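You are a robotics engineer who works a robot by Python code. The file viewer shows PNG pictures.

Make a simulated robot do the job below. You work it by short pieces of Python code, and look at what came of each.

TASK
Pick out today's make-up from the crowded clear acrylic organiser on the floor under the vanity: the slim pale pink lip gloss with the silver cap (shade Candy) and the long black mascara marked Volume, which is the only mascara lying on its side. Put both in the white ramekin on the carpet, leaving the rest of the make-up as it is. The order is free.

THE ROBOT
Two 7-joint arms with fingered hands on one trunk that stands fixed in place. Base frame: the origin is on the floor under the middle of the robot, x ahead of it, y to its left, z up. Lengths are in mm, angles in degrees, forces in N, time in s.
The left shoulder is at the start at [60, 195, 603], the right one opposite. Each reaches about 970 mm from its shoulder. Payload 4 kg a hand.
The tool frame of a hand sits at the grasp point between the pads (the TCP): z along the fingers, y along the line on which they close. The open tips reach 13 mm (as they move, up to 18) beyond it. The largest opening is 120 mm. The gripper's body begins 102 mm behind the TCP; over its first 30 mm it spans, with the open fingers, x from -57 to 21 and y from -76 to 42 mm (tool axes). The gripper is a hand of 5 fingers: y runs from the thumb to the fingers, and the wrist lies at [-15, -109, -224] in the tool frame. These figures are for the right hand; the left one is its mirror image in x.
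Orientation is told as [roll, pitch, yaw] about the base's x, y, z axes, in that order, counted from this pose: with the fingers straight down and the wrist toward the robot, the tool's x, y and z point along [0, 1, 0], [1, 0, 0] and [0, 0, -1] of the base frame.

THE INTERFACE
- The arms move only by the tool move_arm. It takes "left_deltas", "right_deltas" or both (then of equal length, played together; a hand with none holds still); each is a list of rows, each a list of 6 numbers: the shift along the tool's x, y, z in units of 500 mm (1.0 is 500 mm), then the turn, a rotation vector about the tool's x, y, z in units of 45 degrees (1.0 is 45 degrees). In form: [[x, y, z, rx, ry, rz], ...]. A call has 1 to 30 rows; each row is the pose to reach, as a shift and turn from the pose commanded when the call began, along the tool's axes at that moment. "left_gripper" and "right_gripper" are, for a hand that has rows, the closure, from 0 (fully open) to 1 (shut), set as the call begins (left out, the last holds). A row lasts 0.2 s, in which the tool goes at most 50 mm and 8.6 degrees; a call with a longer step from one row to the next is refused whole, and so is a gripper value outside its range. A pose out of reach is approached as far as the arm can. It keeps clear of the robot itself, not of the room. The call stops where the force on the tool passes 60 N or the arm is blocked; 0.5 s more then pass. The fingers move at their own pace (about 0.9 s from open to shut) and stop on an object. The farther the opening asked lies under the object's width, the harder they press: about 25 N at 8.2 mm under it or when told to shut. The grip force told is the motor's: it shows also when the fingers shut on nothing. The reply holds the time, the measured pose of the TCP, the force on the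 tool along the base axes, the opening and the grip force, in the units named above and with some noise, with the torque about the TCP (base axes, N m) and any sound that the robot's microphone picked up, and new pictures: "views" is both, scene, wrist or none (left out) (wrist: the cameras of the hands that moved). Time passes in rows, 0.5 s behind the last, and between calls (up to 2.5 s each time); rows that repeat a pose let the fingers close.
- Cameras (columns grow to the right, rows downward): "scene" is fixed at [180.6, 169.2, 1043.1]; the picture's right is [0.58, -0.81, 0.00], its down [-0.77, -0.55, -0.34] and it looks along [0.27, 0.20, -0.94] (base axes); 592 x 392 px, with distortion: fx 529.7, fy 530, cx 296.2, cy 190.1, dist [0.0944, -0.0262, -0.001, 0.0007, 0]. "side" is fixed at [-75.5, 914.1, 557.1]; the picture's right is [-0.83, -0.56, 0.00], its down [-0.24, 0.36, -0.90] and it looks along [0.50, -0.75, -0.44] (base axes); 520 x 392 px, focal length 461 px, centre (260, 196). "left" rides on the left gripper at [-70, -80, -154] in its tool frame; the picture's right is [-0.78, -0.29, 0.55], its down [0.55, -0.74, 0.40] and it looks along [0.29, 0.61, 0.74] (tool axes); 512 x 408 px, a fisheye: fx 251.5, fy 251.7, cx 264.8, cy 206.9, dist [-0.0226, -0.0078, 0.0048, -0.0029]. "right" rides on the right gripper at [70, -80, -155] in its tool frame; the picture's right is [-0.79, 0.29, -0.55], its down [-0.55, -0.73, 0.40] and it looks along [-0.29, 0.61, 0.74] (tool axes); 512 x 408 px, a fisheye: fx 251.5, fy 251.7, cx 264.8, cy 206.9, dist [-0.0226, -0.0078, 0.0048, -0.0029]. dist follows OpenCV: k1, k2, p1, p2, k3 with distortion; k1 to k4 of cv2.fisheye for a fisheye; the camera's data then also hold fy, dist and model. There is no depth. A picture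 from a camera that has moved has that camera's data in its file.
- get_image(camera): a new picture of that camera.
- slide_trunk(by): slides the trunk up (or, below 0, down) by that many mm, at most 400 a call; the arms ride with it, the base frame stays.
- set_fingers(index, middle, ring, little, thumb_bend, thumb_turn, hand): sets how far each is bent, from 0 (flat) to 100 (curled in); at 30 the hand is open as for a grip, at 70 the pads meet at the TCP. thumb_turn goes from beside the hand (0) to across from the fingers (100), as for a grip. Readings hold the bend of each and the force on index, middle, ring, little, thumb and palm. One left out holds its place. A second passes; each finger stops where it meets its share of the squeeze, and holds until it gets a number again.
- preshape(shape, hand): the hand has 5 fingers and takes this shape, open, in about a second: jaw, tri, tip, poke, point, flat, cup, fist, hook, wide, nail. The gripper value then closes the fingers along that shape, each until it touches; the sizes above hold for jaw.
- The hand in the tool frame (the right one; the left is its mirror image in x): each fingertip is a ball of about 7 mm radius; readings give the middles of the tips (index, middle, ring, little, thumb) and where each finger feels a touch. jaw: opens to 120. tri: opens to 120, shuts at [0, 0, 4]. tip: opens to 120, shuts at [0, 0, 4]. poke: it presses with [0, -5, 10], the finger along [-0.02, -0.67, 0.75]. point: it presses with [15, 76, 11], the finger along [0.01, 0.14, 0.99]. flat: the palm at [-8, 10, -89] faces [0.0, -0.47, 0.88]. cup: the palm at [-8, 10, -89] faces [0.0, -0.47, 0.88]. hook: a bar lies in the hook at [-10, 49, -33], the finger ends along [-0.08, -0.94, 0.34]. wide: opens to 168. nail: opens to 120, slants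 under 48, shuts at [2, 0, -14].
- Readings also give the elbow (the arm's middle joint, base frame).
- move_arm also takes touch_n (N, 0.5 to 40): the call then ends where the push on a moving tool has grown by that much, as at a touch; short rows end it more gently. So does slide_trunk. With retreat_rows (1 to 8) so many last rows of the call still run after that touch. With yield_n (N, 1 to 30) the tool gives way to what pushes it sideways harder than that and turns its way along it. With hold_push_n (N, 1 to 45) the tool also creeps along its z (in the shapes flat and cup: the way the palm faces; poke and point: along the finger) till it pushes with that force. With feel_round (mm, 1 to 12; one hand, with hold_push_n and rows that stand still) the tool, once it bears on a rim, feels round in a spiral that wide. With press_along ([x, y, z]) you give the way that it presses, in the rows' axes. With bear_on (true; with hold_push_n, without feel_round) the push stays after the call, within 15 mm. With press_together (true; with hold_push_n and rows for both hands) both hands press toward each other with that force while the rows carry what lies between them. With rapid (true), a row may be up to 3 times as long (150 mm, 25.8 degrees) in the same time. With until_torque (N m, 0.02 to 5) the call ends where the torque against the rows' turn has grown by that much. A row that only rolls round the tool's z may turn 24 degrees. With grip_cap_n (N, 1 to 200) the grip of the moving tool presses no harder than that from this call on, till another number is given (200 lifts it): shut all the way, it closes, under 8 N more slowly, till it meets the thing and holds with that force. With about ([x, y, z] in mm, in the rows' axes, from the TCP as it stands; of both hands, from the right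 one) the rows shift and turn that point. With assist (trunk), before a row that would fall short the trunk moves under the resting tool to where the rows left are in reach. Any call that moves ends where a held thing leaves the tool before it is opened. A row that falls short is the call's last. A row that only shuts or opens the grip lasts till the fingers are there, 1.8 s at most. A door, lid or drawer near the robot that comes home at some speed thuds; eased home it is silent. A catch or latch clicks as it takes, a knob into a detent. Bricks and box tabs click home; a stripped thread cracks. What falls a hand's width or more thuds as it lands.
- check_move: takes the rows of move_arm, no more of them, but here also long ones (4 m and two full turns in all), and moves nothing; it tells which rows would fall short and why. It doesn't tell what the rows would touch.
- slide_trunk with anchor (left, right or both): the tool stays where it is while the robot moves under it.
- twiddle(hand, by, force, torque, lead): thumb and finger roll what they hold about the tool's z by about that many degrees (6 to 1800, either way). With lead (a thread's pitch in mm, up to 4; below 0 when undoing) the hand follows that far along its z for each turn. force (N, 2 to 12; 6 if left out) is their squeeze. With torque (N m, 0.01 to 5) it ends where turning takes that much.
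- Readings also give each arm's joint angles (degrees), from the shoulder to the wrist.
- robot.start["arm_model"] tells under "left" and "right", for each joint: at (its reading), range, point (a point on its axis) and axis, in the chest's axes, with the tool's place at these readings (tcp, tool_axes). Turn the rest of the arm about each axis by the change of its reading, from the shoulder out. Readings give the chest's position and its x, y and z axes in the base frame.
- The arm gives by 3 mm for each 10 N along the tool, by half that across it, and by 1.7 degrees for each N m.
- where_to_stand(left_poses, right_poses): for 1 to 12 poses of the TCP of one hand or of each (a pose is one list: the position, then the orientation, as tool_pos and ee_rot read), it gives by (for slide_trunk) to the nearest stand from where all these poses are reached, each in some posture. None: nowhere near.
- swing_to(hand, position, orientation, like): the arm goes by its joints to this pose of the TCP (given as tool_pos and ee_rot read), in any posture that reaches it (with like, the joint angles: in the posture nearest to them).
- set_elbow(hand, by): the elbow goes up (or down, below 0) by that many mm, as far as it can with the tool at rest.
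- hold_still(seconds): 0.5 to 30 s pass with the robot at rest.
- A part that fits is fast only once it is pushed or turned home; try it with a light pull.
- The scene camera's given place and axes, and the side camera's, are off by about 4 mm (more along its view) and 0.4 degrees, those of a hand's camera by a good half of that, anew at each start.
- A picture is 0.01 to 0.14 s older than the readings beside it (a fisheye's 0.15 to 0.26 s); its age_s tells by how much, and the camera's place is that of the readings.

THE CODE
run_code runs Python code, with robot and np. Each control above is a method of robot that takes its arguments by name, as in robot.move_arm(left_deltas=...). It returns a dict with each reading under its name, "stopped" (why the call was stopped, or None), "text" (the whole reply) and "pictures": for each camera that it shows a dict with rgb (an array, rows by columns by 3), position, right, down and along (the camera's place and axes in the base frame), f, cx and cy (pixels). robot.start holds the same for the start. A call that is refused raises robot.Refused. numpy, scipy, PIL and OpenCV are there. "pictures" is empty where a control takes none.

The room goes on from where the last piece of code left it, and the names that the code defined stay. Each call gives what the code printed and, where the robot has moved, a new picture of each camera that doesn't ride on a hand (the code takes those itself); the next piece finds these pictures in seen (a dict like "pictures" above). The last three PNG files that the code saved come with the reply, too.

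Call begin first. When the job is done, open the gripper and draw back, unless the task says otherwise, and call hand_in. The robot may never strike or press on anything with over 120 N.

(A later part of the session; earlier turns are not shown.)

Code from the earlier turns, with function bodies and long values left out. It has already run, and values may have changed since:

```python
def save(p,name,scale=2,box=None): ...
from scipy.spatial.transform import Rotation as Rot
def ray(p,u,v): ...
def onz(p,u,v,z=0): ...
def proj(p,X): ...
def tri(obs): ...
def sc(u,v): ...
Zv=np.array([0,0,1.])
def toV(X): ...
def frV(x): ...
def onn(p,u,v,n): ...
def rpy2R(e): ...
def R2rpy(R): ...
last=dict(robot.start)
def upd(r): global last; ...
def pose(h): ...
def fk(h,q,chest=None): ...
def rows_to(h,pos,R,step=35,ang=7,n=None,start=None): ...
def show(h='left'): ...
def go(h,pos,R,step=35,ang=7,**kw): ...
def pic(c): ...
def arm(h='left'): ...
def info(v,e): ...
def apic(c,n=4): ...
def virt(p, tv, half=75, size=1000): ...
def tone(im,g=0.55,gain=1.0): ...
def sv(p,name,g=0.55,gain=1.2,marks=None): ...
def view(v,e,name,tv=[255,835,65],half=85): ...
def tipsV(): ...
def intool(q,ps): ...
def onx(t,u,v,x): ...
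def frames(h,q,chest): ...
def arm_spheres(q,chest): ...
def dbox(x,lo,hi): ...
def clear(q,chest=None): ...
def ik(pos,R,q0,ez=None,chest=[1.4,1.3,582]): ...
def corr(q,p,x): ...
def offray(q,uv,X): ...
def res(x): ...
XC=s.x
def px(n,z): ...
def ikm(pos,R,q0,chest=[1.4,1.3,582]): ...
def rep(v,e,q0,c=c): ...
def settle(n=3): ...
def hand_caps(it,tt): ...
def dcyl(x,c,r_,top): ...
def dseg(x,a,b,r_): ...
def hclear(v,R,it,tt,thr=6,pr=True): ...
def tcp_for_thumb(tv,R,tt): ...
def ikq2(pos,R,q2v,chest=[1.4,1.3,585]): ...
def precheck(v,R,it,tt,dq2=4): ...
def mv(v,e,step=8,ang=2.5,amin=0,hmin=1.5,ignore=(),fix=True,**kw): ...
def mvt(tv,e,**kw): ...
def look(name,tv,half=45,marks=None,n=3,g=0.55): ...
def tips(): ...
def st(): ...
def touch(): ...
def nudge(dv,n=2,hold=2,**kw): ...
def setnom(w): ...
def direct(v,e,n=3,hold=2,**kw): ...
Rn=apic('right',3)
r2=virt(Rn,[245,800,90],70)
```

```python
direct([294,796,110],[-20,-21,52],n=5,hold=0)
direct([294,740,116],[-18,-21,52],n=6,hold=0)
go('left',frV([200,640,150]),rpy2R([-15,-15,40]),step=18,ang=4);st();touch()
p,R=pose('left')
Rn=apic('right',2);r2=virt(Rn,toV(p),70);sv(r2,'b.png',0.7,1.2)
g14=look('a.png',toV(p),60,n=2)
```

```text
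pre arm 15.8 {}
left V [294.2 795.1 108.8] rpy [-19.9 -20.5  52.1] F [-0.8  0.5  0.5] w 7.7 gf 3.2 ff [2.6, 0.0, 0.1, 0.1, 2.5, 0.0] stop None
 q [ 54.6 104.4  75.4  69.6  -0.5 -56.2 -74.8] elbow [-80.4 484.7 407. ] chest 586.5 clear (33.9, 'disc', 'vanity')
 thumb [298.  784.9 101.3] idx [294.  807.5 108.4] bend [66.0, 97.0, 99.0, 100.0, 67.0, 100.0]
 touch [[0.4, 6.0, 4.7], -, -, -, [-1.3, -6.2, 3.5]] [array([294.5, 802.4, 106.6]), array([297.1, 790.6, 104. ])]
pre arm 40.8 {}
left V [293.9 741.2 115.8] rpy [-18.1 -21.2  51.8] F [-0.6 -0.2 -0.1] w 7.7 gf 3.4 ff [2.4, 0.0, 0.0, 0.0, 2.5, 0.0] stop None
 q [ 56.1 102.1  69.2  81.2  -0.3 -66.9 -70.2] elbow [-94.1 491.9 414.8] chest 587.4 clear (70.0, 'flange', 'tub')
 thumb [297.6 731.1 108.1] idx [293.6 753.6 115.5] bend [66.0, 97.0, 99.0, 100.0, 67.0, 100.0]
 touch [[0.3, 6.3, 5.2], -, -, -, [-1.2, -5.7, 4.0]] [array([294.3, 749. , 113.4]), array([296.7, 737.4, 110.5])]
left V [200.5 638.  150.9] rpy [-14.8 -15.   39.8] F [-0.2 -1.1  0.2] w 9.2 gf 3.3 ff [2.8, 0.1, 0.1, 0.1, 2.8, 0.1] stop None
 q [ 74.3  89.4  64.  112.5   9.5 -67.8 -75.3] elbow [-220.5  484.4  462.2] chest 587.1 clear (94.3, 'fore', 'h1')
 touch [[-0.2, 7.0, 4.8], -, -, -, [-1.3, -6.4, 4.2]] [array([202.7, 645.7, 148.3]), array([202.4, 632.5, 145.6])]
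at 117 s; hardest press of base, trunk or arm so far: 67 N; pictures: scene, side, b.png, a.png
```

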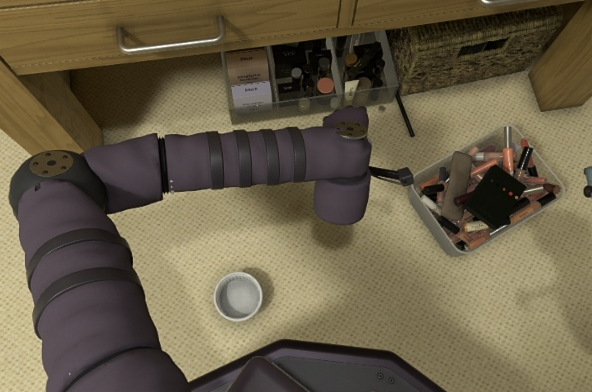

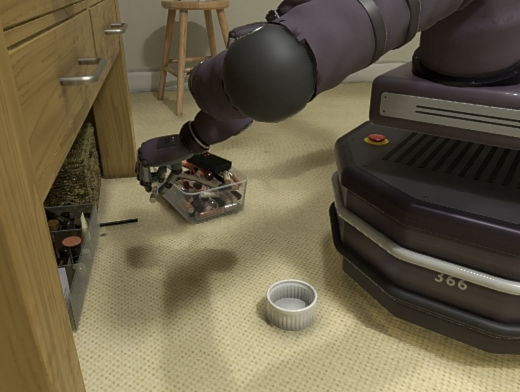

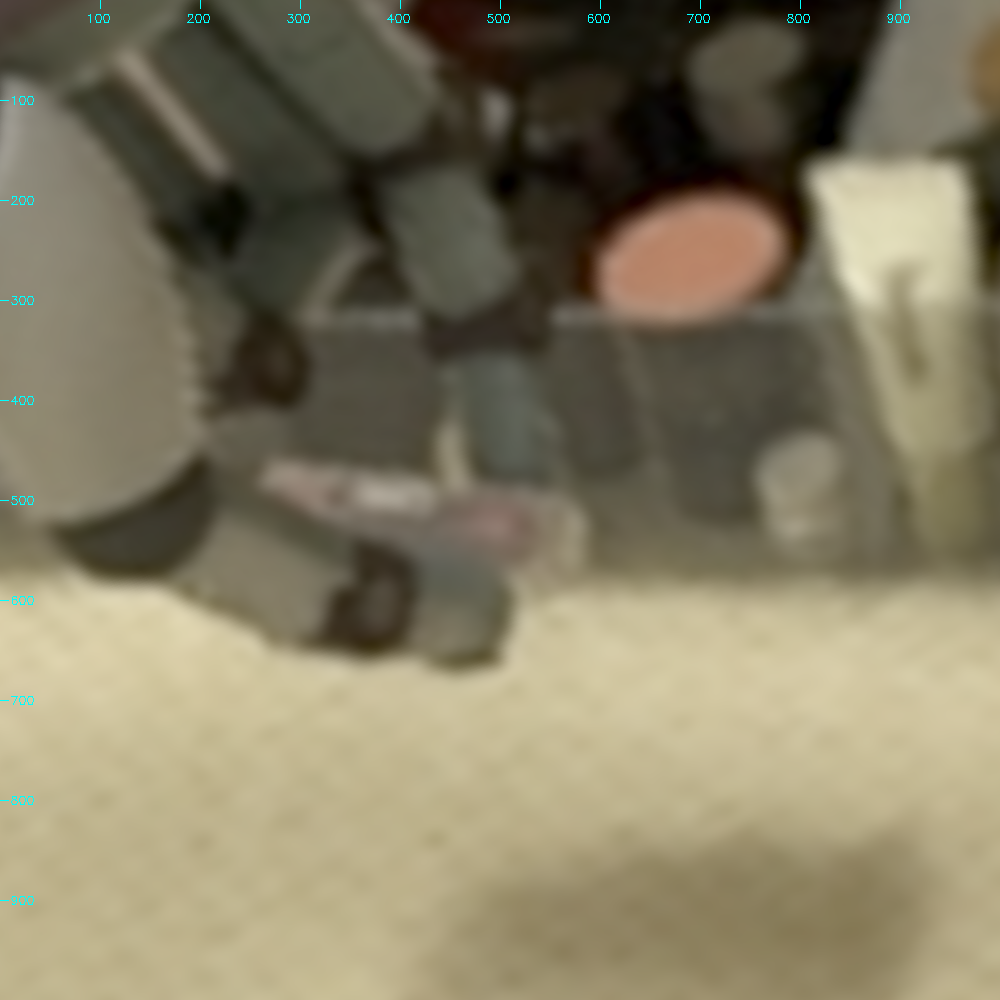

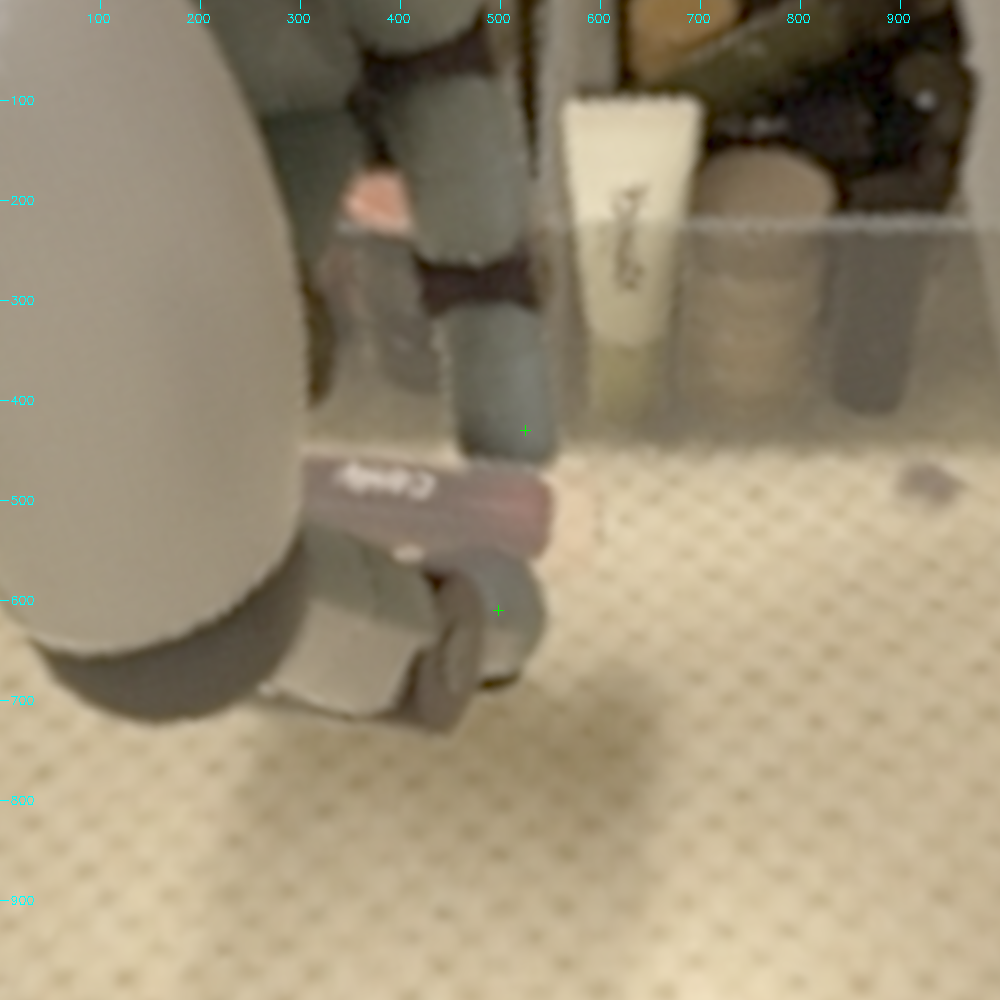

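```python
Sn=apic('scene');Dn=apic('side')
rs=virt(Sn,[-71.5,411.3,30],70);rd=virt(Dn,[-71.5,411.3,30],70)
def ring(c,r_,z,n=16): return [[c[0]+r_*np.cos(t),c[1]+r_*np.sin(t),z] for t in np.linspace(0,2*np.pi,n,endpoint=False)]
sv(rs,'a.png',1,1,ring((-71.5,411.3),45,45));sv(rd,'b.png',1,1,ring((-71.5,411.3),45,45)+ring((-71.5,411.3),42,0))
for yaw in (-60,-40,-20,0,20):
    for pit in (0,12):
        v=[-71.5,411.3,45];e=[0,pit,yaw]
        t=robot.check_move(left_deltas=rows_to('left',frV([0,480,130]),rpy2R(e),n=6)+rows_to('left',frV(v),rpy2R(e),n=1))['text'].split('\n')[0]
        q,er,m=ikm(frV(v),rpy2R(e),[90,60,45,130,0,-30,-60],[1.4,1.3,587])
        print(e,q.round(),round(er,1),round(m),t[:150])
```

```text
[0, 0, -60] [  85.   62.   26.  125.  -30.    3. -104.] 0.0 22 every row is in reach
[0, 12, -60] [ 59.  59.   7. 129. -21. -14. -97.] 0.0 18 every row is in reach
[0, 0, -40] [ 89.  62.  25. 129. -32. -12. -91.] 0.0 18 every row is in reach
[0, 12, -40] [  70.   60.   17.  127.   -2.  -18. -105.] 0.0 20 every row is in reach
[0, 0, -20] [ 100.   67.   33.  130.  -12.  -21. -102.] 0.0 17 every row is in reach
[0, 12, -20] [ 77.  62.  22. 129.   2. -28. -96.] 0.0 18 every row is in reach
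[0, 0, 0] [104.  71.  34. 134. -11. -37. -94.] 0.0 13 left hand would fall short: row 7 (row 7: the arm would meet the robot's body; short by 49.0 mm and 0.0 degrees; no clear posture reaches the last pos
[0, 12, 0] [ 89.  67.  31. 130.  11. -38. -96.] 0.0 17 every row is in reach
[0, 0, 20] [102.  75.  32. 136. -10. -55. -79.] 0.0 11 left hand would fall short: row 7 (row 7: the arm would meet the robot's body; short by 52.0 mm and 0.0 degrees; no clear posture reaches the last pos
[0, 12, 20] [ 96.  72.  37. 131.  14. -50. -88.] 0.0 16 every row is in reach
at 117 s; hardest press of base, trunk or arm so far: 67 N; pictures: scene, side, a.png, b.png
```

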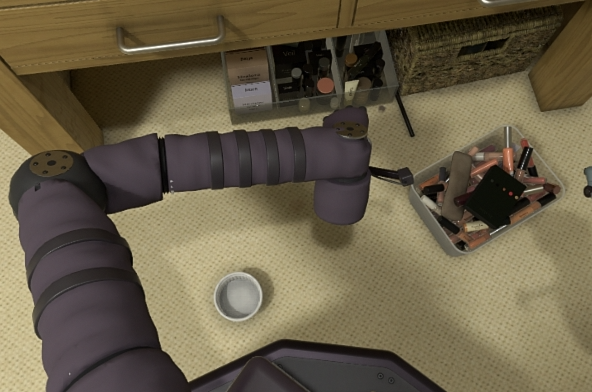

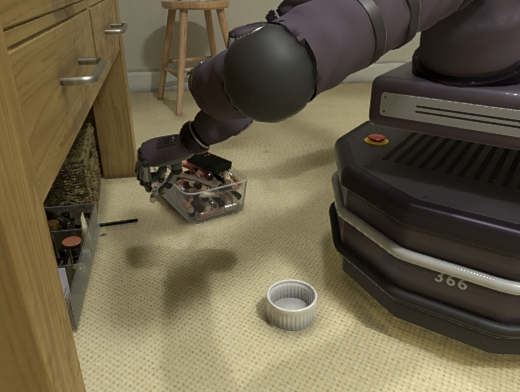

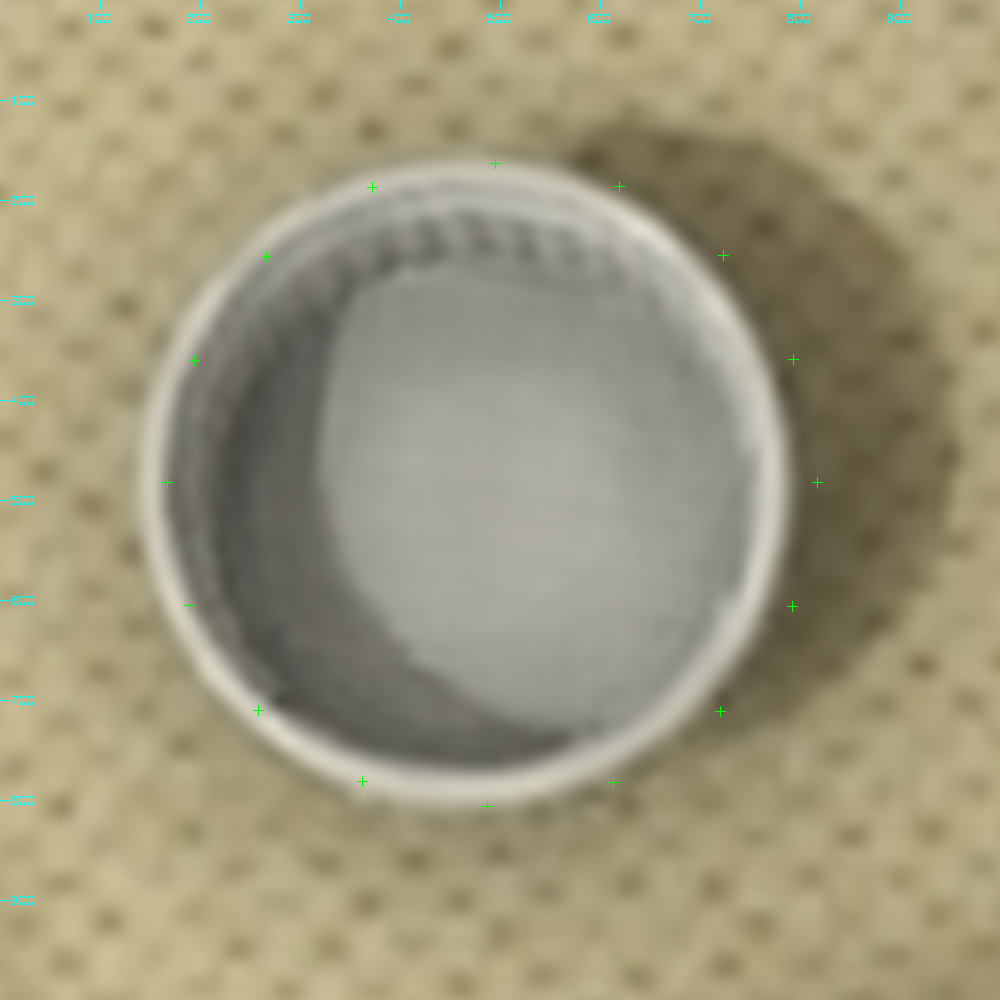

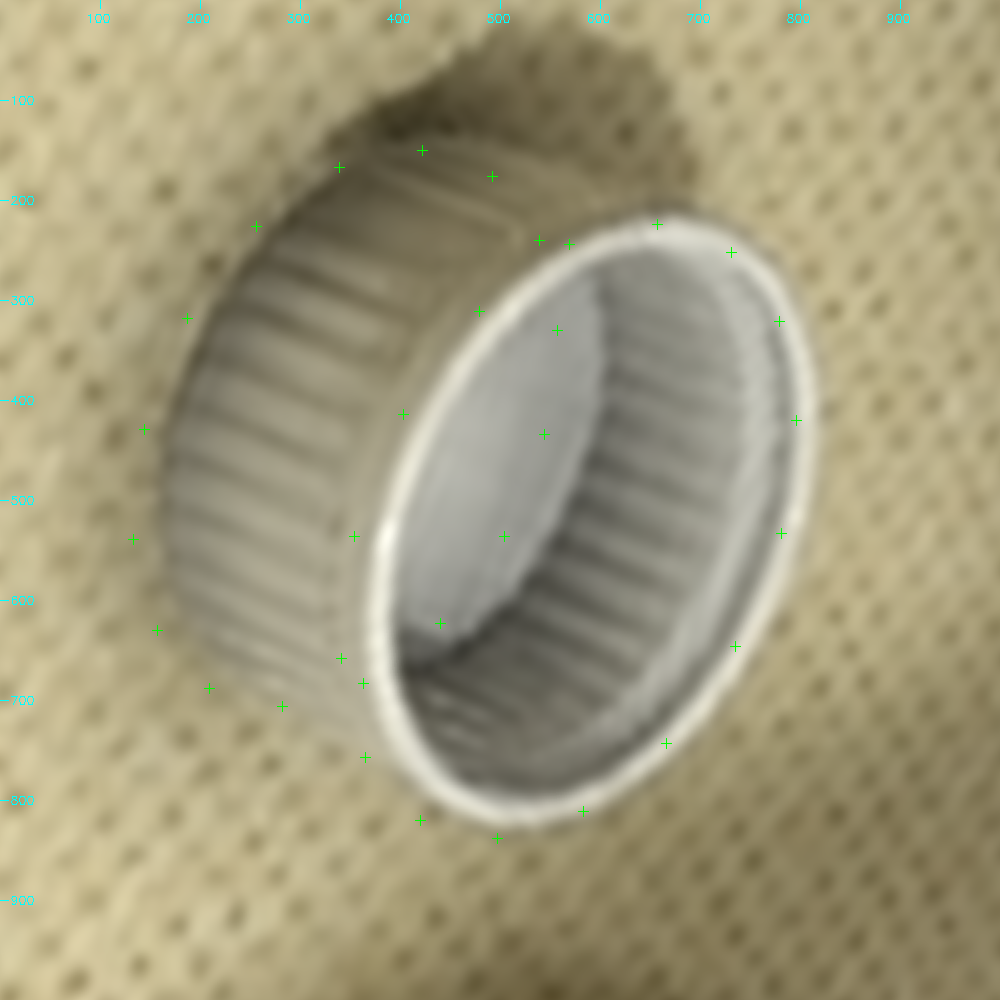

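```python
go('left',frV([80,550,140]),rpy2R([-5,-3,5]),step=18,ang=4);st()
upd(robot.hold_still(seconds=0.5));K1=apic('left',2);K1=corr(K1,K1,XC)
go('left',frV([-50,440,115]),rpy2R([0,5,-30]),step=18,ang=4);st();touch()
upd(robot.hold_still(seconds=0.5));K2=apic('left',2);K2=corr(K2,K2,XC)
k1=virt(K1,[-71.5,411.3,30],80);k2=virt(K2,[-71.5,411.3,30],80)
sv(k1,'a.png',1,1,ring((-71.5,411.3),45,45));sv(k2,'b.png',1,1,ring((-71.5,411.3),45,45))
p,R=pose('left');Dn=apic('side');d3=virt(Dn,toV(p),90);sv(d3,'c.png',0.8,1.1)
```

```text
left V [ 79.4 551.2 138.9] rpy [-5.3 -3.   5.5] F [-0.9  0.3  0.5] w 9.2 gf 3.0 ff [2.6, 0.0, 0.0, 0.0, 2.8, 0.0] stop None
 q [ 82.4  65.9  50.8 122.   23.6 -35.  -94.6] elbow [-289.1  477.   598.6] chest 594.5 clear (100.3, 'fore', 'h1')
left V [-51.1 439.3 115.3] rpy [  0.1   4.9 -30. ] F [ 0.6  0.  -0.6] w 9.2 gf 3.5 ff [2.8, 0.1, 0.1, 0.0, 2.6, 0.0] stop None
 q [  85.3   52.9   33.3  132.2    7.9  -14.3 -109.9] elbow [-304.1  452.4  666.8] chest 592.5 clear (146.7, 'fore', 'h1b')
 touch [[-0.4, 6.8, 5.4], -, -, -, [-1.3, -5.8, 3.2]] [array([-44.9, 440.5, 109.3]), array([-56.6, 436.4, 112.6])]
at 123 s; hardest press of base, trunk or arm so far: 67 N; pictures: scene, side, a.png, b.png, c.png
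```

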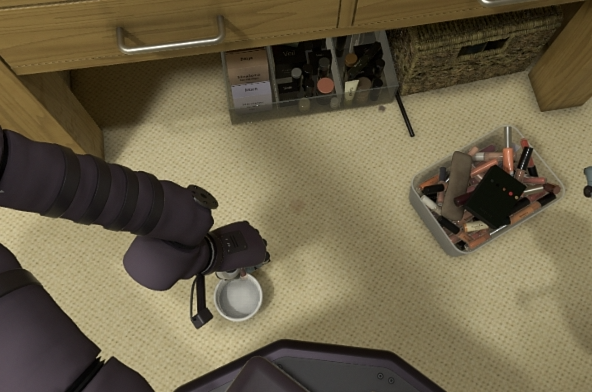

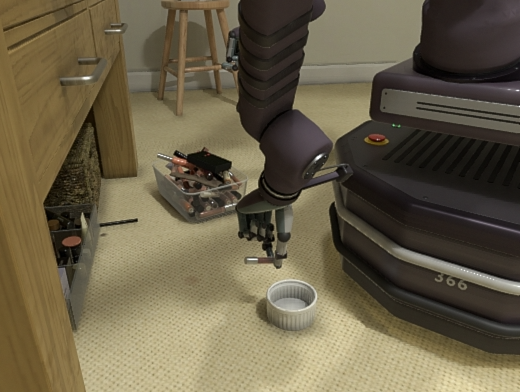

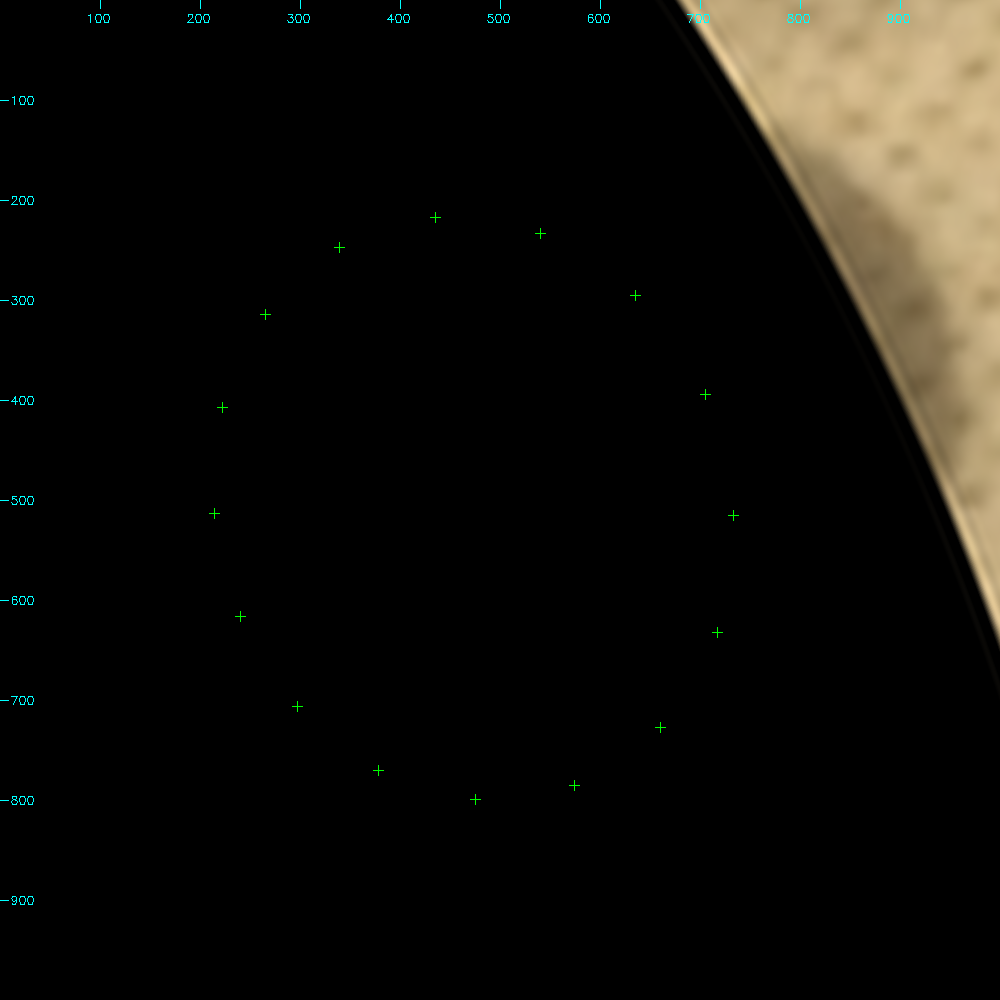

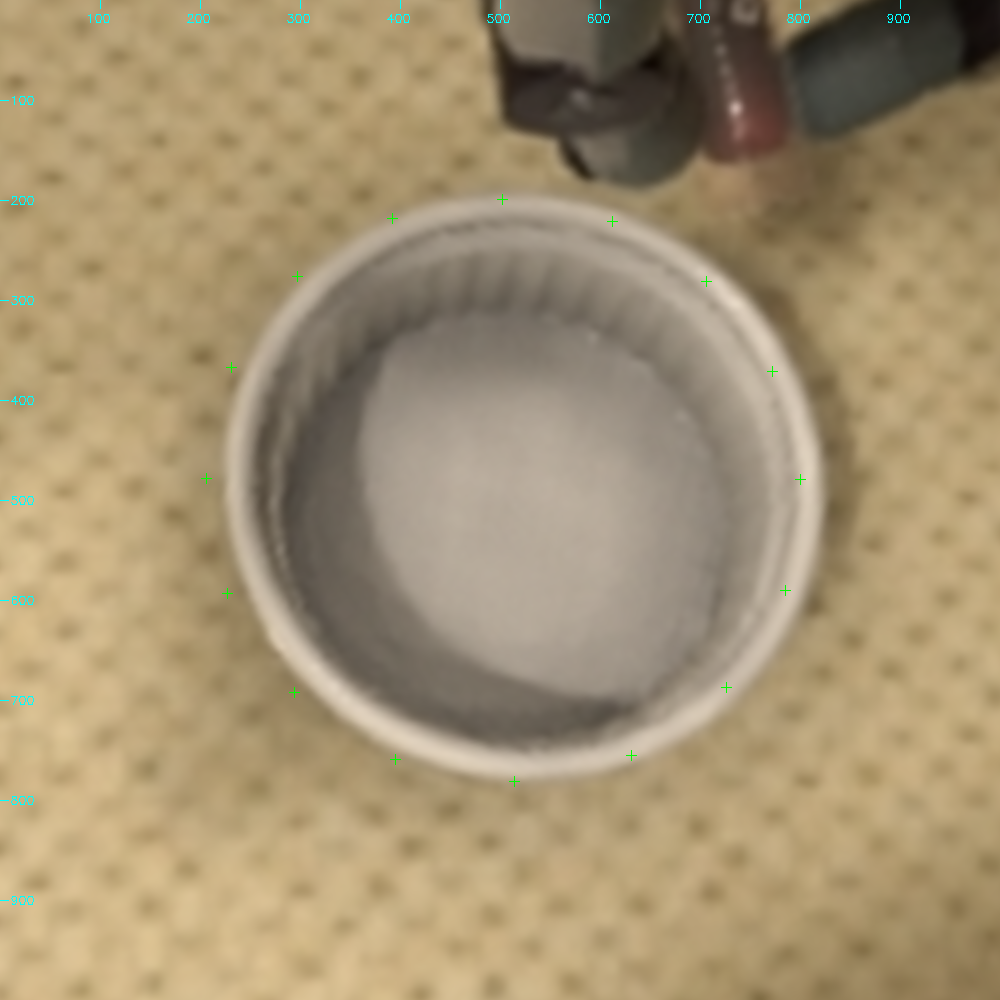

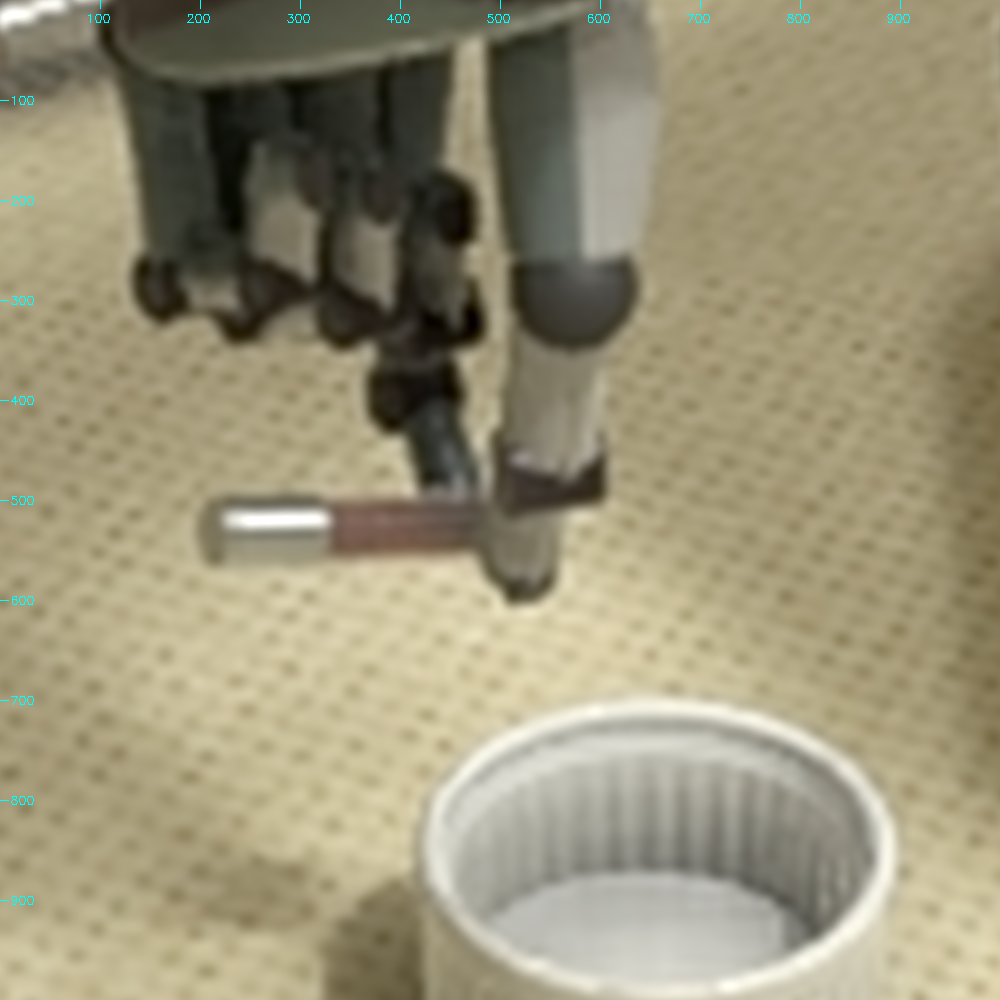

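```python
p,R=pose('left');t3=intool(d3,(p,R))
print('pred',proj(t3,[[0,-12.5,3.5],[0,0,4.5],[0,11,4.8]]))
def ony(t,u,v,y=0):
    o,d=ray(t,u,v);return o+d*(y-o[1])/d[1]
off=proj(t3,[[0,-12.5,3.5]])[0]-np.array([520,555]);print(off)
A_=ony(t3,215+off[0],530+off[1]);B_=ony(t3,470+off[0],524+off[1]);print(A_,B_,np.degrees(np.arctan2(*(A_-B_)[[2,0]])))
RC=np.array([-68,411.8])
def dram(x):
    r_=np.hypot(*(x[:2]-RC));z=x[2]
    return min(np.hypot(max(39-r_,r_-45,0),max(z-44,0)),z-6)
def place_eval(v,R,it,tt,ends,rad):
    out={}
    for nm,caps in hand_caps(it,tt).items():
        out[nm]=round(min(dram(np.array(v)+toV(R@(a+(b-a)*s_)))-r_ for a,b,r_ in caps for s_ in np.linspace(0,1,9)),1)
    a,b=[np.array(v)+toV(R@np.array(e_)) for e_ in ends];u=(b-a)/np.linalg.norm(b-a);w=np.cross(u,Zv);w/=np.linalg.norm(w);w2=np.cross(u,w)
    out['item']=round(min(dram(a+(b-a)*s_+rad*(np.cos(t)*w+np.sin(t)*w2)) for s_ in np.linspace(0,1,15) for t in np.arange(0,6.28,.52)),1)
    return out,a,b
th=np.arctan2(*(A_-B_)[[2,0]]);dG=np.array([np.cos(th),0,np.sin(th)]);GE=[np.array([0,0,4.5])-12*dG,np.array([0,0,4.5])+57*dG]
setnom(17)
for roll in (-25,-32):
  for z in (44,38,34):
    for offx in (16,19,22):
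        R=rpy2R([roll,5,-30]);xh=toV(R[:,0]);xh[2]=0;xh/=np.linalg.norm(xh)
        v=np.r_[RC,z]-offx*xh-toV(R@np.array([0,1,4.5]))
        print(roll,z,offx,v,*place_eval(v,R,*tips(),GE,6))
```

```text
pred [[533.5 545.5]
 [500.5 521.3]
 [472.1 497.6]]
[13.5 -9.5]
[ 53.    0.  -11.7] [3.4 0.  2.1] -15.540836037033172
-25 44 16 [-64.3 398.2  48.2] {'idx': np.float64(3.7), 'thumb': np.float64(8.7), 'mid': np.float64(19.3), 'ring': np.float64(21.3), 'lit': np.float64(25.2), 'item': np.float64(0.0)} [-61.  384.9  46.1] [-79.5 450.4  34.8]
-25 44 19 [-63.5 395.3  48.2] {'idx': np.float64(3.1), 'thumb': np.float64(6.6), 'mid': np.float64(19.3), 'ring': np.float64(21.3), 'lit': np.float64(24.8), 'item': np.float64(0.7)} [-60.1 382.   46.1] [-78.6 447.5  34.8]
-25 44 22 [-62.6 392.5  48.2] {'idx': np.float64(1.8), 'thumb': np.float64(4.4), 'mid': np.float64(19.4), 'ring': np.float64(21.3), 'lit': np.float64(24.6), 'item': np.float64(3.7)} [-59.2 379.2  46.1] [-77.8 444.6  34.8]
-25 38 16 [-64.3 398.2  42.2] {'idx': np.float64(-1.4), 'thumb': np.float64(7.5), 'mid': np.float64(13.3), 'ring': np.float64(15.3), 'lit': np.float64(19.4), 'item': np.float64(0.0)} [-61.  384.9  40.1] [-79.5 450.4  28.8]
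-25 38 19 [-63.5 395.3  42.2] {'idx': np.float64(-2.2), 'thumb': np.float64(6.0), 'mid': np.float64(13.3), 'ring': np.float64(15.3), 'lit': np.float64(18.9), 'item': np.float64(0.7)} [-60.1 382.   40.1] [-78.6 447.5  28.8]
-25 38 22 [-62.6 392.5  42.2] {'idx': np.float64(-2.9), 'thumb': np.float64(4.1), 'mid': np.float64(13.4), 'ring': np.float64(15.3), 'lit': np.float64(18.6), 'item': np.float64(3.7)} [-59.2 379.2  40.1] [-77.8 444.6  28.8]
-25 34 16 [-64.3 398.2  38.2] {'idx': np.float64(-3.4), 'thumb': np.float64(6.2), 'mid': np.float64(9.3), 'ring': np.float64(11.3), 'lit': np.float64(15.5), 'item': np.float64(0.0)} [-61.  384.9  36.1] [-79.5 450.4  24.8]
-25 34 19 [-63.5 395.3  38.2] {'idx': np.float64(-4.6), 'thumb': np.float64(5.1), 'mid': np.float64(9.4), 'ring': np.float64(11.3), 'lit': np.float64(14.9), 'item': np.float64(0.7)} [-60.1 382.   36.1] [-78.6 447.5  24.8]
-25 34 22 [-62.6 392.5  38.2] {'idx': np.float64(-6.0), 'thumb': np.float64(3.5), 'mid': np.float64(9.4), 'ring': np.float64(11.3), 'lit': np.float64(14.6), 'item': np.float64(3.7)} [-59.2 379.2  36.1] [-77.8 444.6  24.8]
-32 44 16 [-64.3 398.7  47.9] {'idx': np.float64(3.3), 'thumb': np.float64(8.9), 'mid': np.float64(15.8), 'ring': np.float64(15.6), 'lit': np.float64(18.6), 'item': np.float64(0.0)} [-60.7 385.3  47.5] [-79.5 448.8  28. ]
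-32 44 19 [-63.3 395.9  47.9] {'idx': np.float64(2.8), 'thumb': np.float64(6.8), 'mid': np.float64(15.9), 'ring': np.float64(15.6), 'lit': np.float64(17.8), 'item': np.float64(1.6)} [-59.8 382.4  47.5] [-78.6 445.9  28. ]
-32 44 22 [-62.4 393.   47.9] {'idx': np.float64(1.8), 'thumb': np.float64(4.6), 'mid': np.float64(15.9), 'ring': np.float64(15.6), 'lit': np.float64(17.2), 'item': np.float64(3.8)} [-58.9 379.6  47.5] [-77.6 443.1  28. ]
-32 38 16 [-64.3 398.7  41.9] {'idx': np.float64(-1.6), 'thumb': np.float64(7.9), 'mid': np.float64(9.8), 'ring': np.float64(9.6), 'lit': np.float64(13.0), 'item': np.float64(0.0)} [-60.7 385.3  41.5] [-79.5 448.8  22. ]
-32 38 19 [-63.3 395.9  41.9] {'idx': np.float64(-2.4), 'thumb': np.float64(6.6), 'mid': np.float64(9.9), 'ring': np.float64(9.6), 'lit': np.float64(12.0), 'item': np.float64(1.6)} [-59.8 382.4  41.5] [-78.6 445.9  22. ]
-32 38 22 [-62.4 393.   41.9] {'idx': np.float64(-3.2), 'thumb': np.float64(4.5), 'mid': np.float64(9.9), 'ring': np.float64(9.6), 'lit': np.float64(11.3), 'item': np.float64(3.8)} [-58.9 379.6  41.5] [-77.6 443.1  22. ]
-32 34 16 [-64.3 398.7  37.9] {'idx': np.float64(-3.2), 'thumb': np.float64(6.3), 'mid': np.float64(5.8), 'ring': np.float64(5.6), 'lit': np.float64(9.3), 'item': np.float64(0.0)} [-60.7 385.3  37.5] [-79.5 448.8  18. ]
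-32 34 19 [-63.3 395.9  37.9] {'idx': np.float64(-4.3), 'thumb': np.float64(5.7), 'mid': np.float64(5.9), 'ring': np.float64(5.6), 'lit': np.float64(8.2), 'item': np.float64(1.6)} [-59.8 382.4  37.5] [-78.6 445.9  18. ]
-32 34 22 [-62.4 393.   37.9] {'idx': np.float64(-5.7), 'thumb': np.float64(4.3), 'mid': np.float64(6.0), 'ring': np.float64(5.6), 'lit': np.float64(7.4), 'item': np.float64(3.8)} [-58.9 379.6  37.5] [-77.6 443.1  18. ]
at 123 s; hardest press of base, trunk or arm so far: 67 N; pictures: none, as the robot has not moved
```

```python
print('ramekin by side cam',toV(onz(d3,660+off[0],850+off[1],44)),'left cam',toV(onz(k2,527,487,44)))
best=[]
for pit in (0,-6):
 for z in (38,35,32):
  for offx in (20,22):
   for offy in (1,3,5):
        R=rpy2R([-30,pit,-30]);xh=toV(Rot.from_euler('z',-30,degrees=True).apply([0,1,0]));yh=toV(Rot.from_euler('z',-30,degrees=True).apply([1,0,0]))
        v=np.r_[RC,z]-offx*xh-offy*yh-toV(R@np.array([0,0,4.5]))
        o,a,b=place_eval(v,R,*tips(),GE,6);best.append((z,min(o.values()),pit,offx,offy,v,o,b))
for z in (38,35,32):
    print(max([b for b in best if b[0]==z],key=lambda b:b[1]))
```

```text
ramekin by side cam [-66.1 409.4  44. ] left cam [-68.5 410.2  44. ]
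(38, np.float64(1.9), -6, 20, 1, array([-64.8, 394.3,  41.9]), {'idx': np.float64(4.0), 'thumb': np.float64(1.9), 'mid': np.float64(18.4), 'ring': np.float64(15.4), 'lit': np.float64(14.9), 'item': np.float64(2.3)}, array([-76.6, 445.9,  23.8]))
(35, np.float64(-0.0), 0, 20, 3, array([-66.3, 393.9,  38.9]), {'idx': np.float64(-0.0), 'thumb': np.float64(1.2), 'mid': np.float64(12.0), 'ring': np.float64(10.8), 'lit': np.float64(12.0), 'item': np.float64(2.0)}, array([-80. , 445. ,  20.8]))
(32, np.float64(-1.1), 0, 20, 3, array([-66.3, 393.9,  35.9]), {'idx': np.float64(-1.1), 'thumb': np.float64(-0.2), 'mid': np.float64(9.2), 'ring': np.float64(7.9), 'lit': np.float64(9.1), 'item': np.float64(2.0)}, array([-80. , 445. ,  17.8]))
at 123 s; hardest press of base, trunk or arm so far: 67 N; pictures: none, as the robot has not moved
```

```python
RC=np.array([-67.8,410.5])
eP=[-35,-5,-30];RP=rpy2R(eP);vP=np.r_[RC,38]-19.5*xh-1*yh-toV(RP@np.array([0,0,4.5]))
print(vP,place_eval(vP,RP,*tips(),GE,6))
print(robot.check_move(left_deltas=rows_to('left',frV(vP+[0,0,45]),RP,n=8)+rows_to('left',frV(vP),RP,n=1))['text'])
go('left',frV(vP+[0,0,45]),RP,step=12,ang=3.5);st()
go('left',frV(vP+[0,0,22]),RP,step=8);touch()
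upd(robot.hold_still(seconds=0.5));show()
k3=look('a.png',[*RC,40],70,ring(RC,45,44),n=2,g=0.9)
Dn=apic('side');d3=virt(Dn,[*RC,55],80);sv(d3,'b.png',0.8,1.1)
```

```text
[-64.7 393.8  41.7] ({'idx': np.float64(3.5), 'thumb': np.float64(2.0), 'mid': np.float64(15.0), 'ring': np.float64(10.7), 'lit': np.float64(9.7), 'item': np.float64(2.8)}, array([-61.1, 380.4,  42. ]), array([-76. , 443.7,  19.1]))
every row is in reach
left fingertips at the last pose, as now bent (base frame): [[243.0, 315.0, 38.0], [247.0, 366.0, 87.0], [254.0, 383.0, 86.0], [261.0, 396.0, 84.0], [221.0, 327.0, 37.0]]
left V [-64.1 394.1  85.4] rpy [-34.6  -5.1 -30.1] F [ 0.7 -0.6 -0.4] w 9.1 gf 2.5 ff [2.6, 0.0, 0.1, 0.0, 2.5, 0.1] stop None
 q [  87.7   65.2   27.2  105.6    7.1   33.9 -101.1] elbow [-321.   451.5  597. ] chest 597.4 clear (121.1, 'fore', 'h1')
left V [-63.9 393.5  63.8] rpy [-35.4  -5.2 -29.9] F [ 0.2 -1.5 -1. ] w 9.1 gf 3.0 ff [2.6, 0.0, 0.0, 0.2, 2.5, 0.0] stop None
 touch [[-0.3, 7.2, 5.1], -, -, -, [-1.4, -5.9, 4.1]] [array([-55.7, 392.4,  60.5]), array([-68.4, 388.6,  60.7])]
left V [-63.8 393.6  63.8] rpy [-35.3  -5.1 -30.1] F [ 0.3  0.2 -0.4] w 9.1 gf 2.9 ff [2.6, 0.1, 0.0, 0.0, 2.5, 0.0] stop None
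at 127 s; hardest press of base, trunk or arm so far: 67 N; pictures: scene, side, a.png, b.png
```

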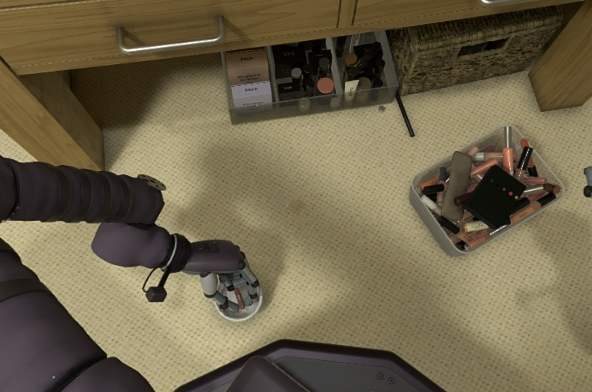

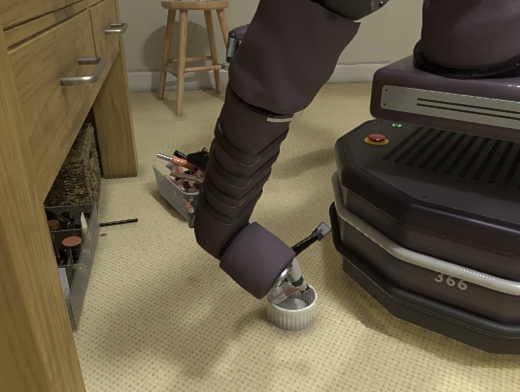

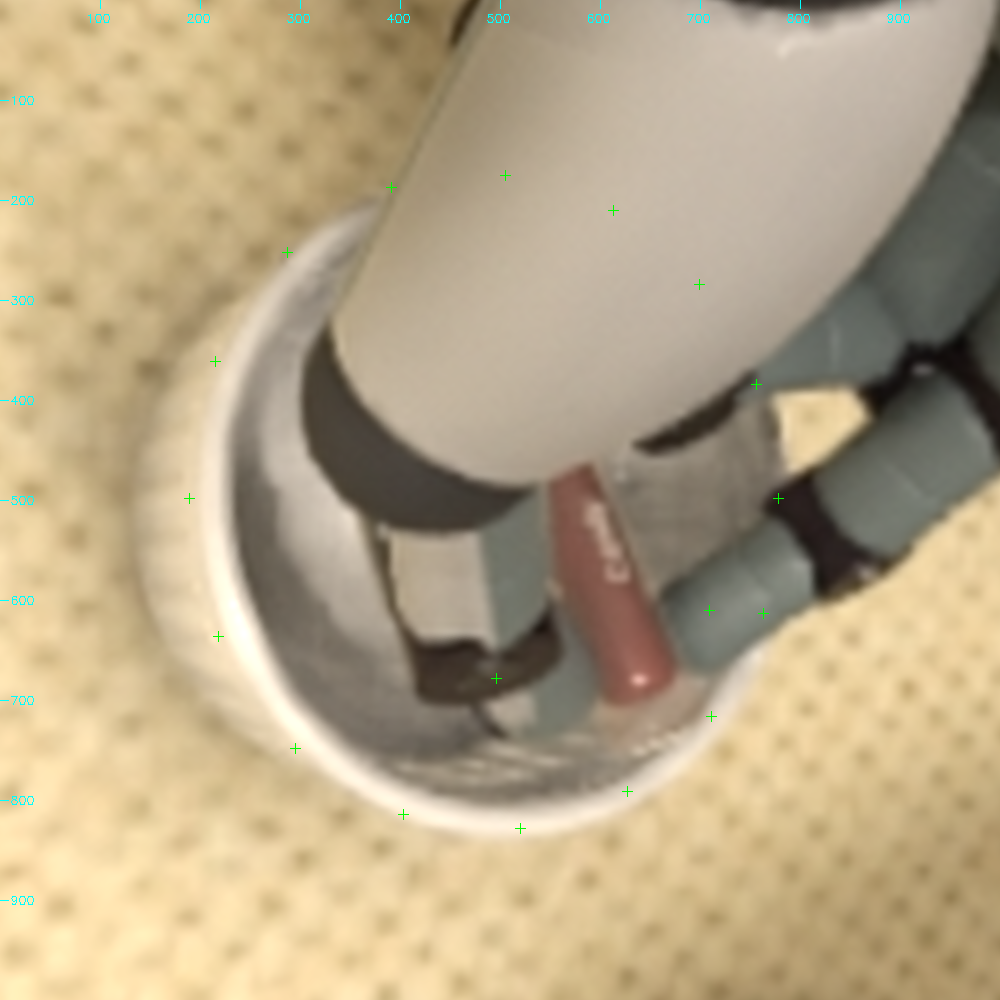

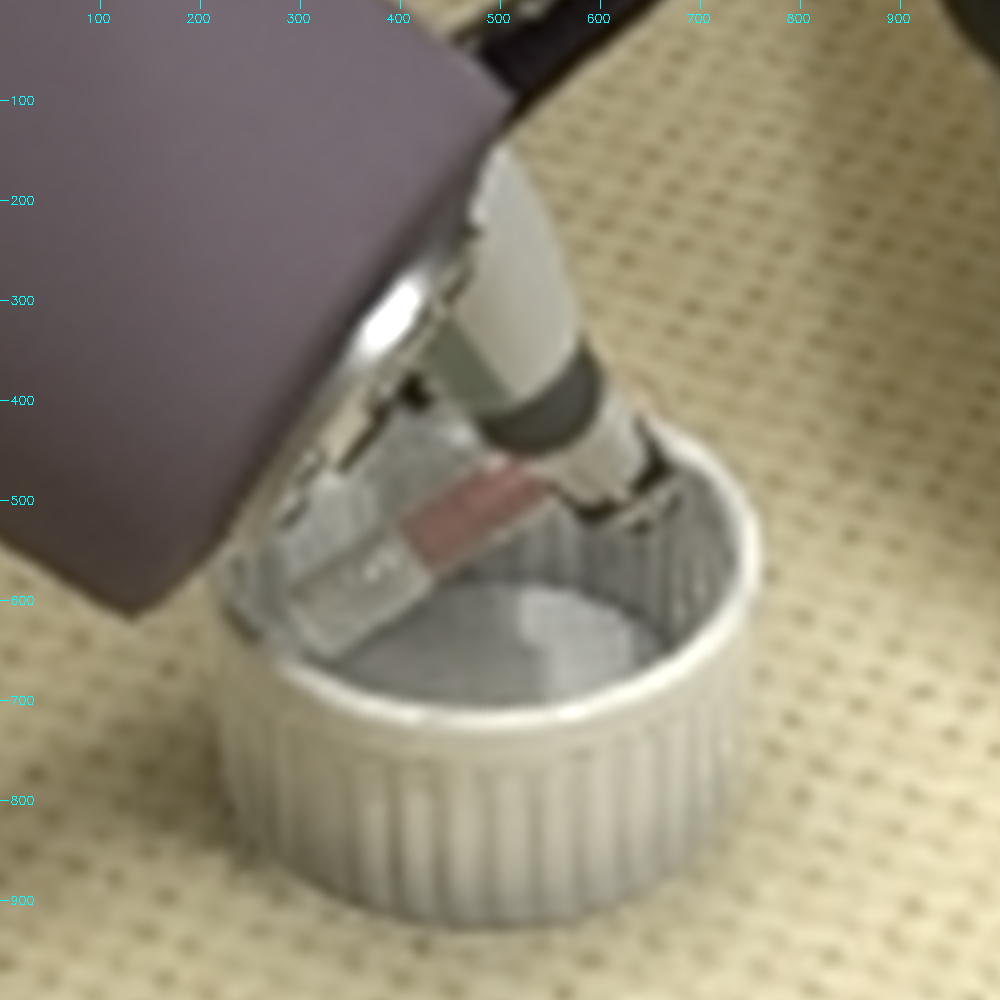

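```python
r=go('left',frV(vP+[1.5,0,0]),RP,step=4,touch_n=2.0);touch()
k4=look('a.png',[*RC,40],70,n=2,g=0.9)
```

```text
left V [-63.6 393.1  42. ] rpy [-34.9  -4.9 -30.1] F [ 0.5 -0.3  0.7] w 9.1 gf 3.0 ff [2.5, 0.0, 0.1, 0.0, 2.7, 0.0] stop None
 touch [[0.4, 6.6, 5.0], -, -, -, [-0.5, -6.5, 3.5]] [array([-56.2, 392.4,  38.2]), array([-69. , 389.1,  38.9])]
at 129 s; hardest press of base, trunk or arm so far: 67 N; pictures: scene, side, a.png
```

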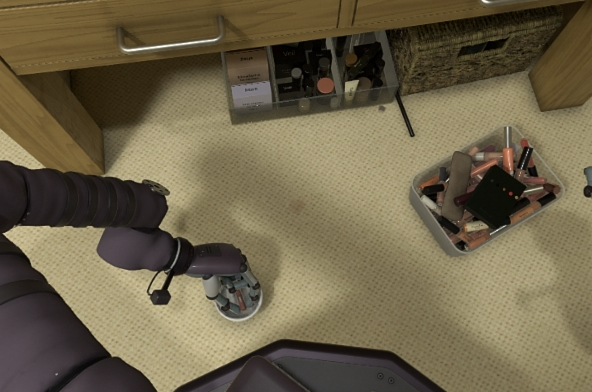

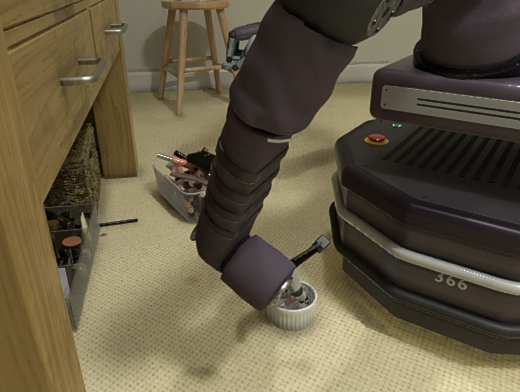

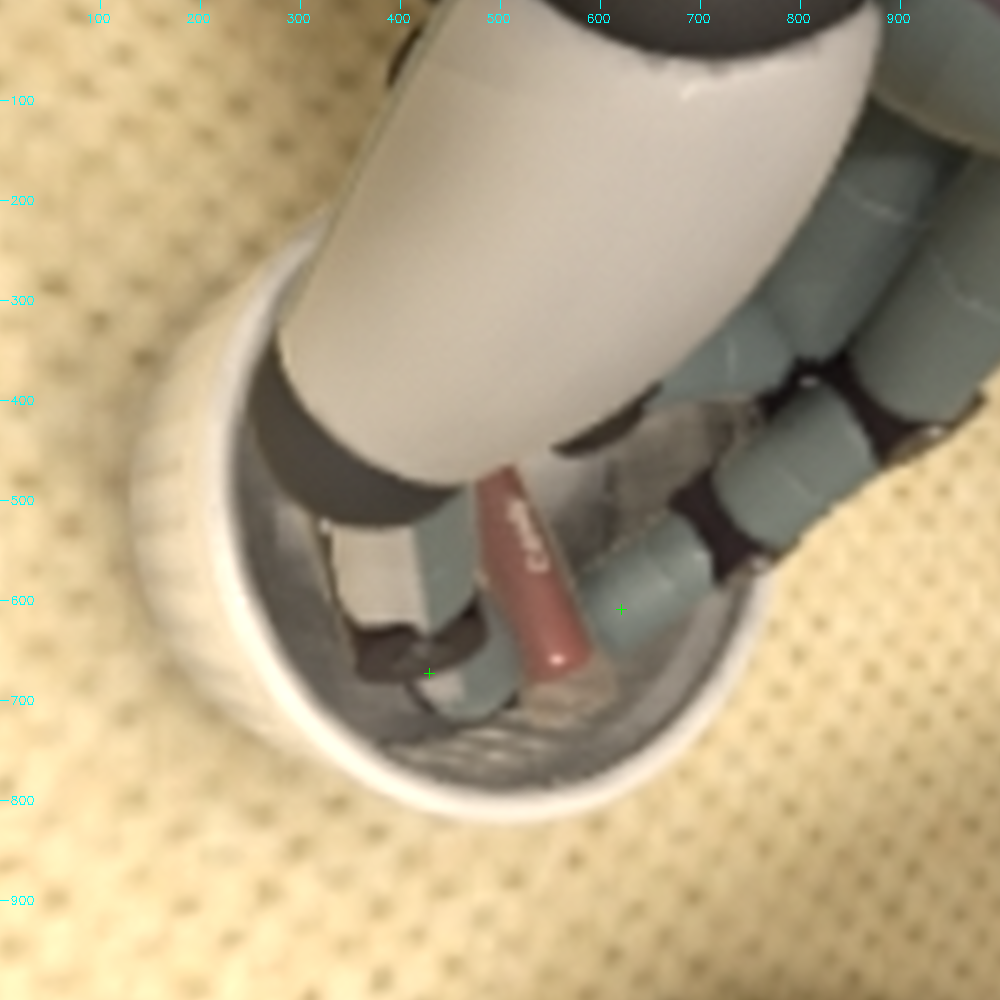

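```python
nudge([0,0,-3],n=2,hold=1,touch_n=1.5)
r=upd(robot.move_arm(left_deltas=[[0]*6]*5,left_gripper=1-16/120));show();touch();print([l for l in r['text'].split('\n') if 'sound' in l or 'hear' in l])
go('left',frV(vP+[0,0,40]),RP,step=10)
go('left',frV([-50,450,120]),rpy2R([-5,0,-25]),step=15,ang=5);st()
upd(robot.hold_still(seconds=0.5))
k5=look('a.png',[*RC,30],70,ring(RC,45,44),n=2,g=0.9)
```

```text
left V [-64.3 393.1  38.6] rpy [-34.9  -4.9 -30.1] F [0.5 0.2 0.2] w 9.1 gf 3.1 ff [2.6, 0.0, 0.1, 0.0, 2.6, 0.0] stop None
 thumb [-75.2 386.7  35. ] idx [-52.3 393.6  35.4]
 touch [[0.3, 6.9, 5.0], -, -, -, [-1.5, -5.7, 3.6]] [array([-56.6, 392.4,  34.9]), array([-68.7, 388.5,  36. ])]
left V [-64.2 393.   38.6] rpy [-34.9  -4.9 -30.1] F [ 0.  -0.1  0.1] w 15.2 gf 0.0 ff [0.0, 0.0, 0.0, 0.1, 0.0, 0.0] stop None
 no touch
[]
left V [-64.6 393.4  82.4] rpy [-34.7  -4.9 -30.1] F [ 0.4  0.1 -0.3] w 15.2 gf 0.0 ff [0.0, 0.0, 0.0, 0.0, 0.0, 0.1] stop None
left V [-50.3 450.4 120. ] rpy [ -5.3  -0.1 -24.9] F [ 0.2 -1.1  0.6] w 15.2 gf 0.1 ff [0.1, 0.0, 0.0, 0.0, 0.0, 0.0] stop None
 q [  93.6   55.5   38.5  127.2   10.8   -5.  -111.4] elbow [-340.2  427.4  655.7] chest 597.4 clear (140.4, 'fore', 'h1')
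at 135 s; hardest press of base, trunk or arm so far: 67 N; pictures: scene, side, a.png
```

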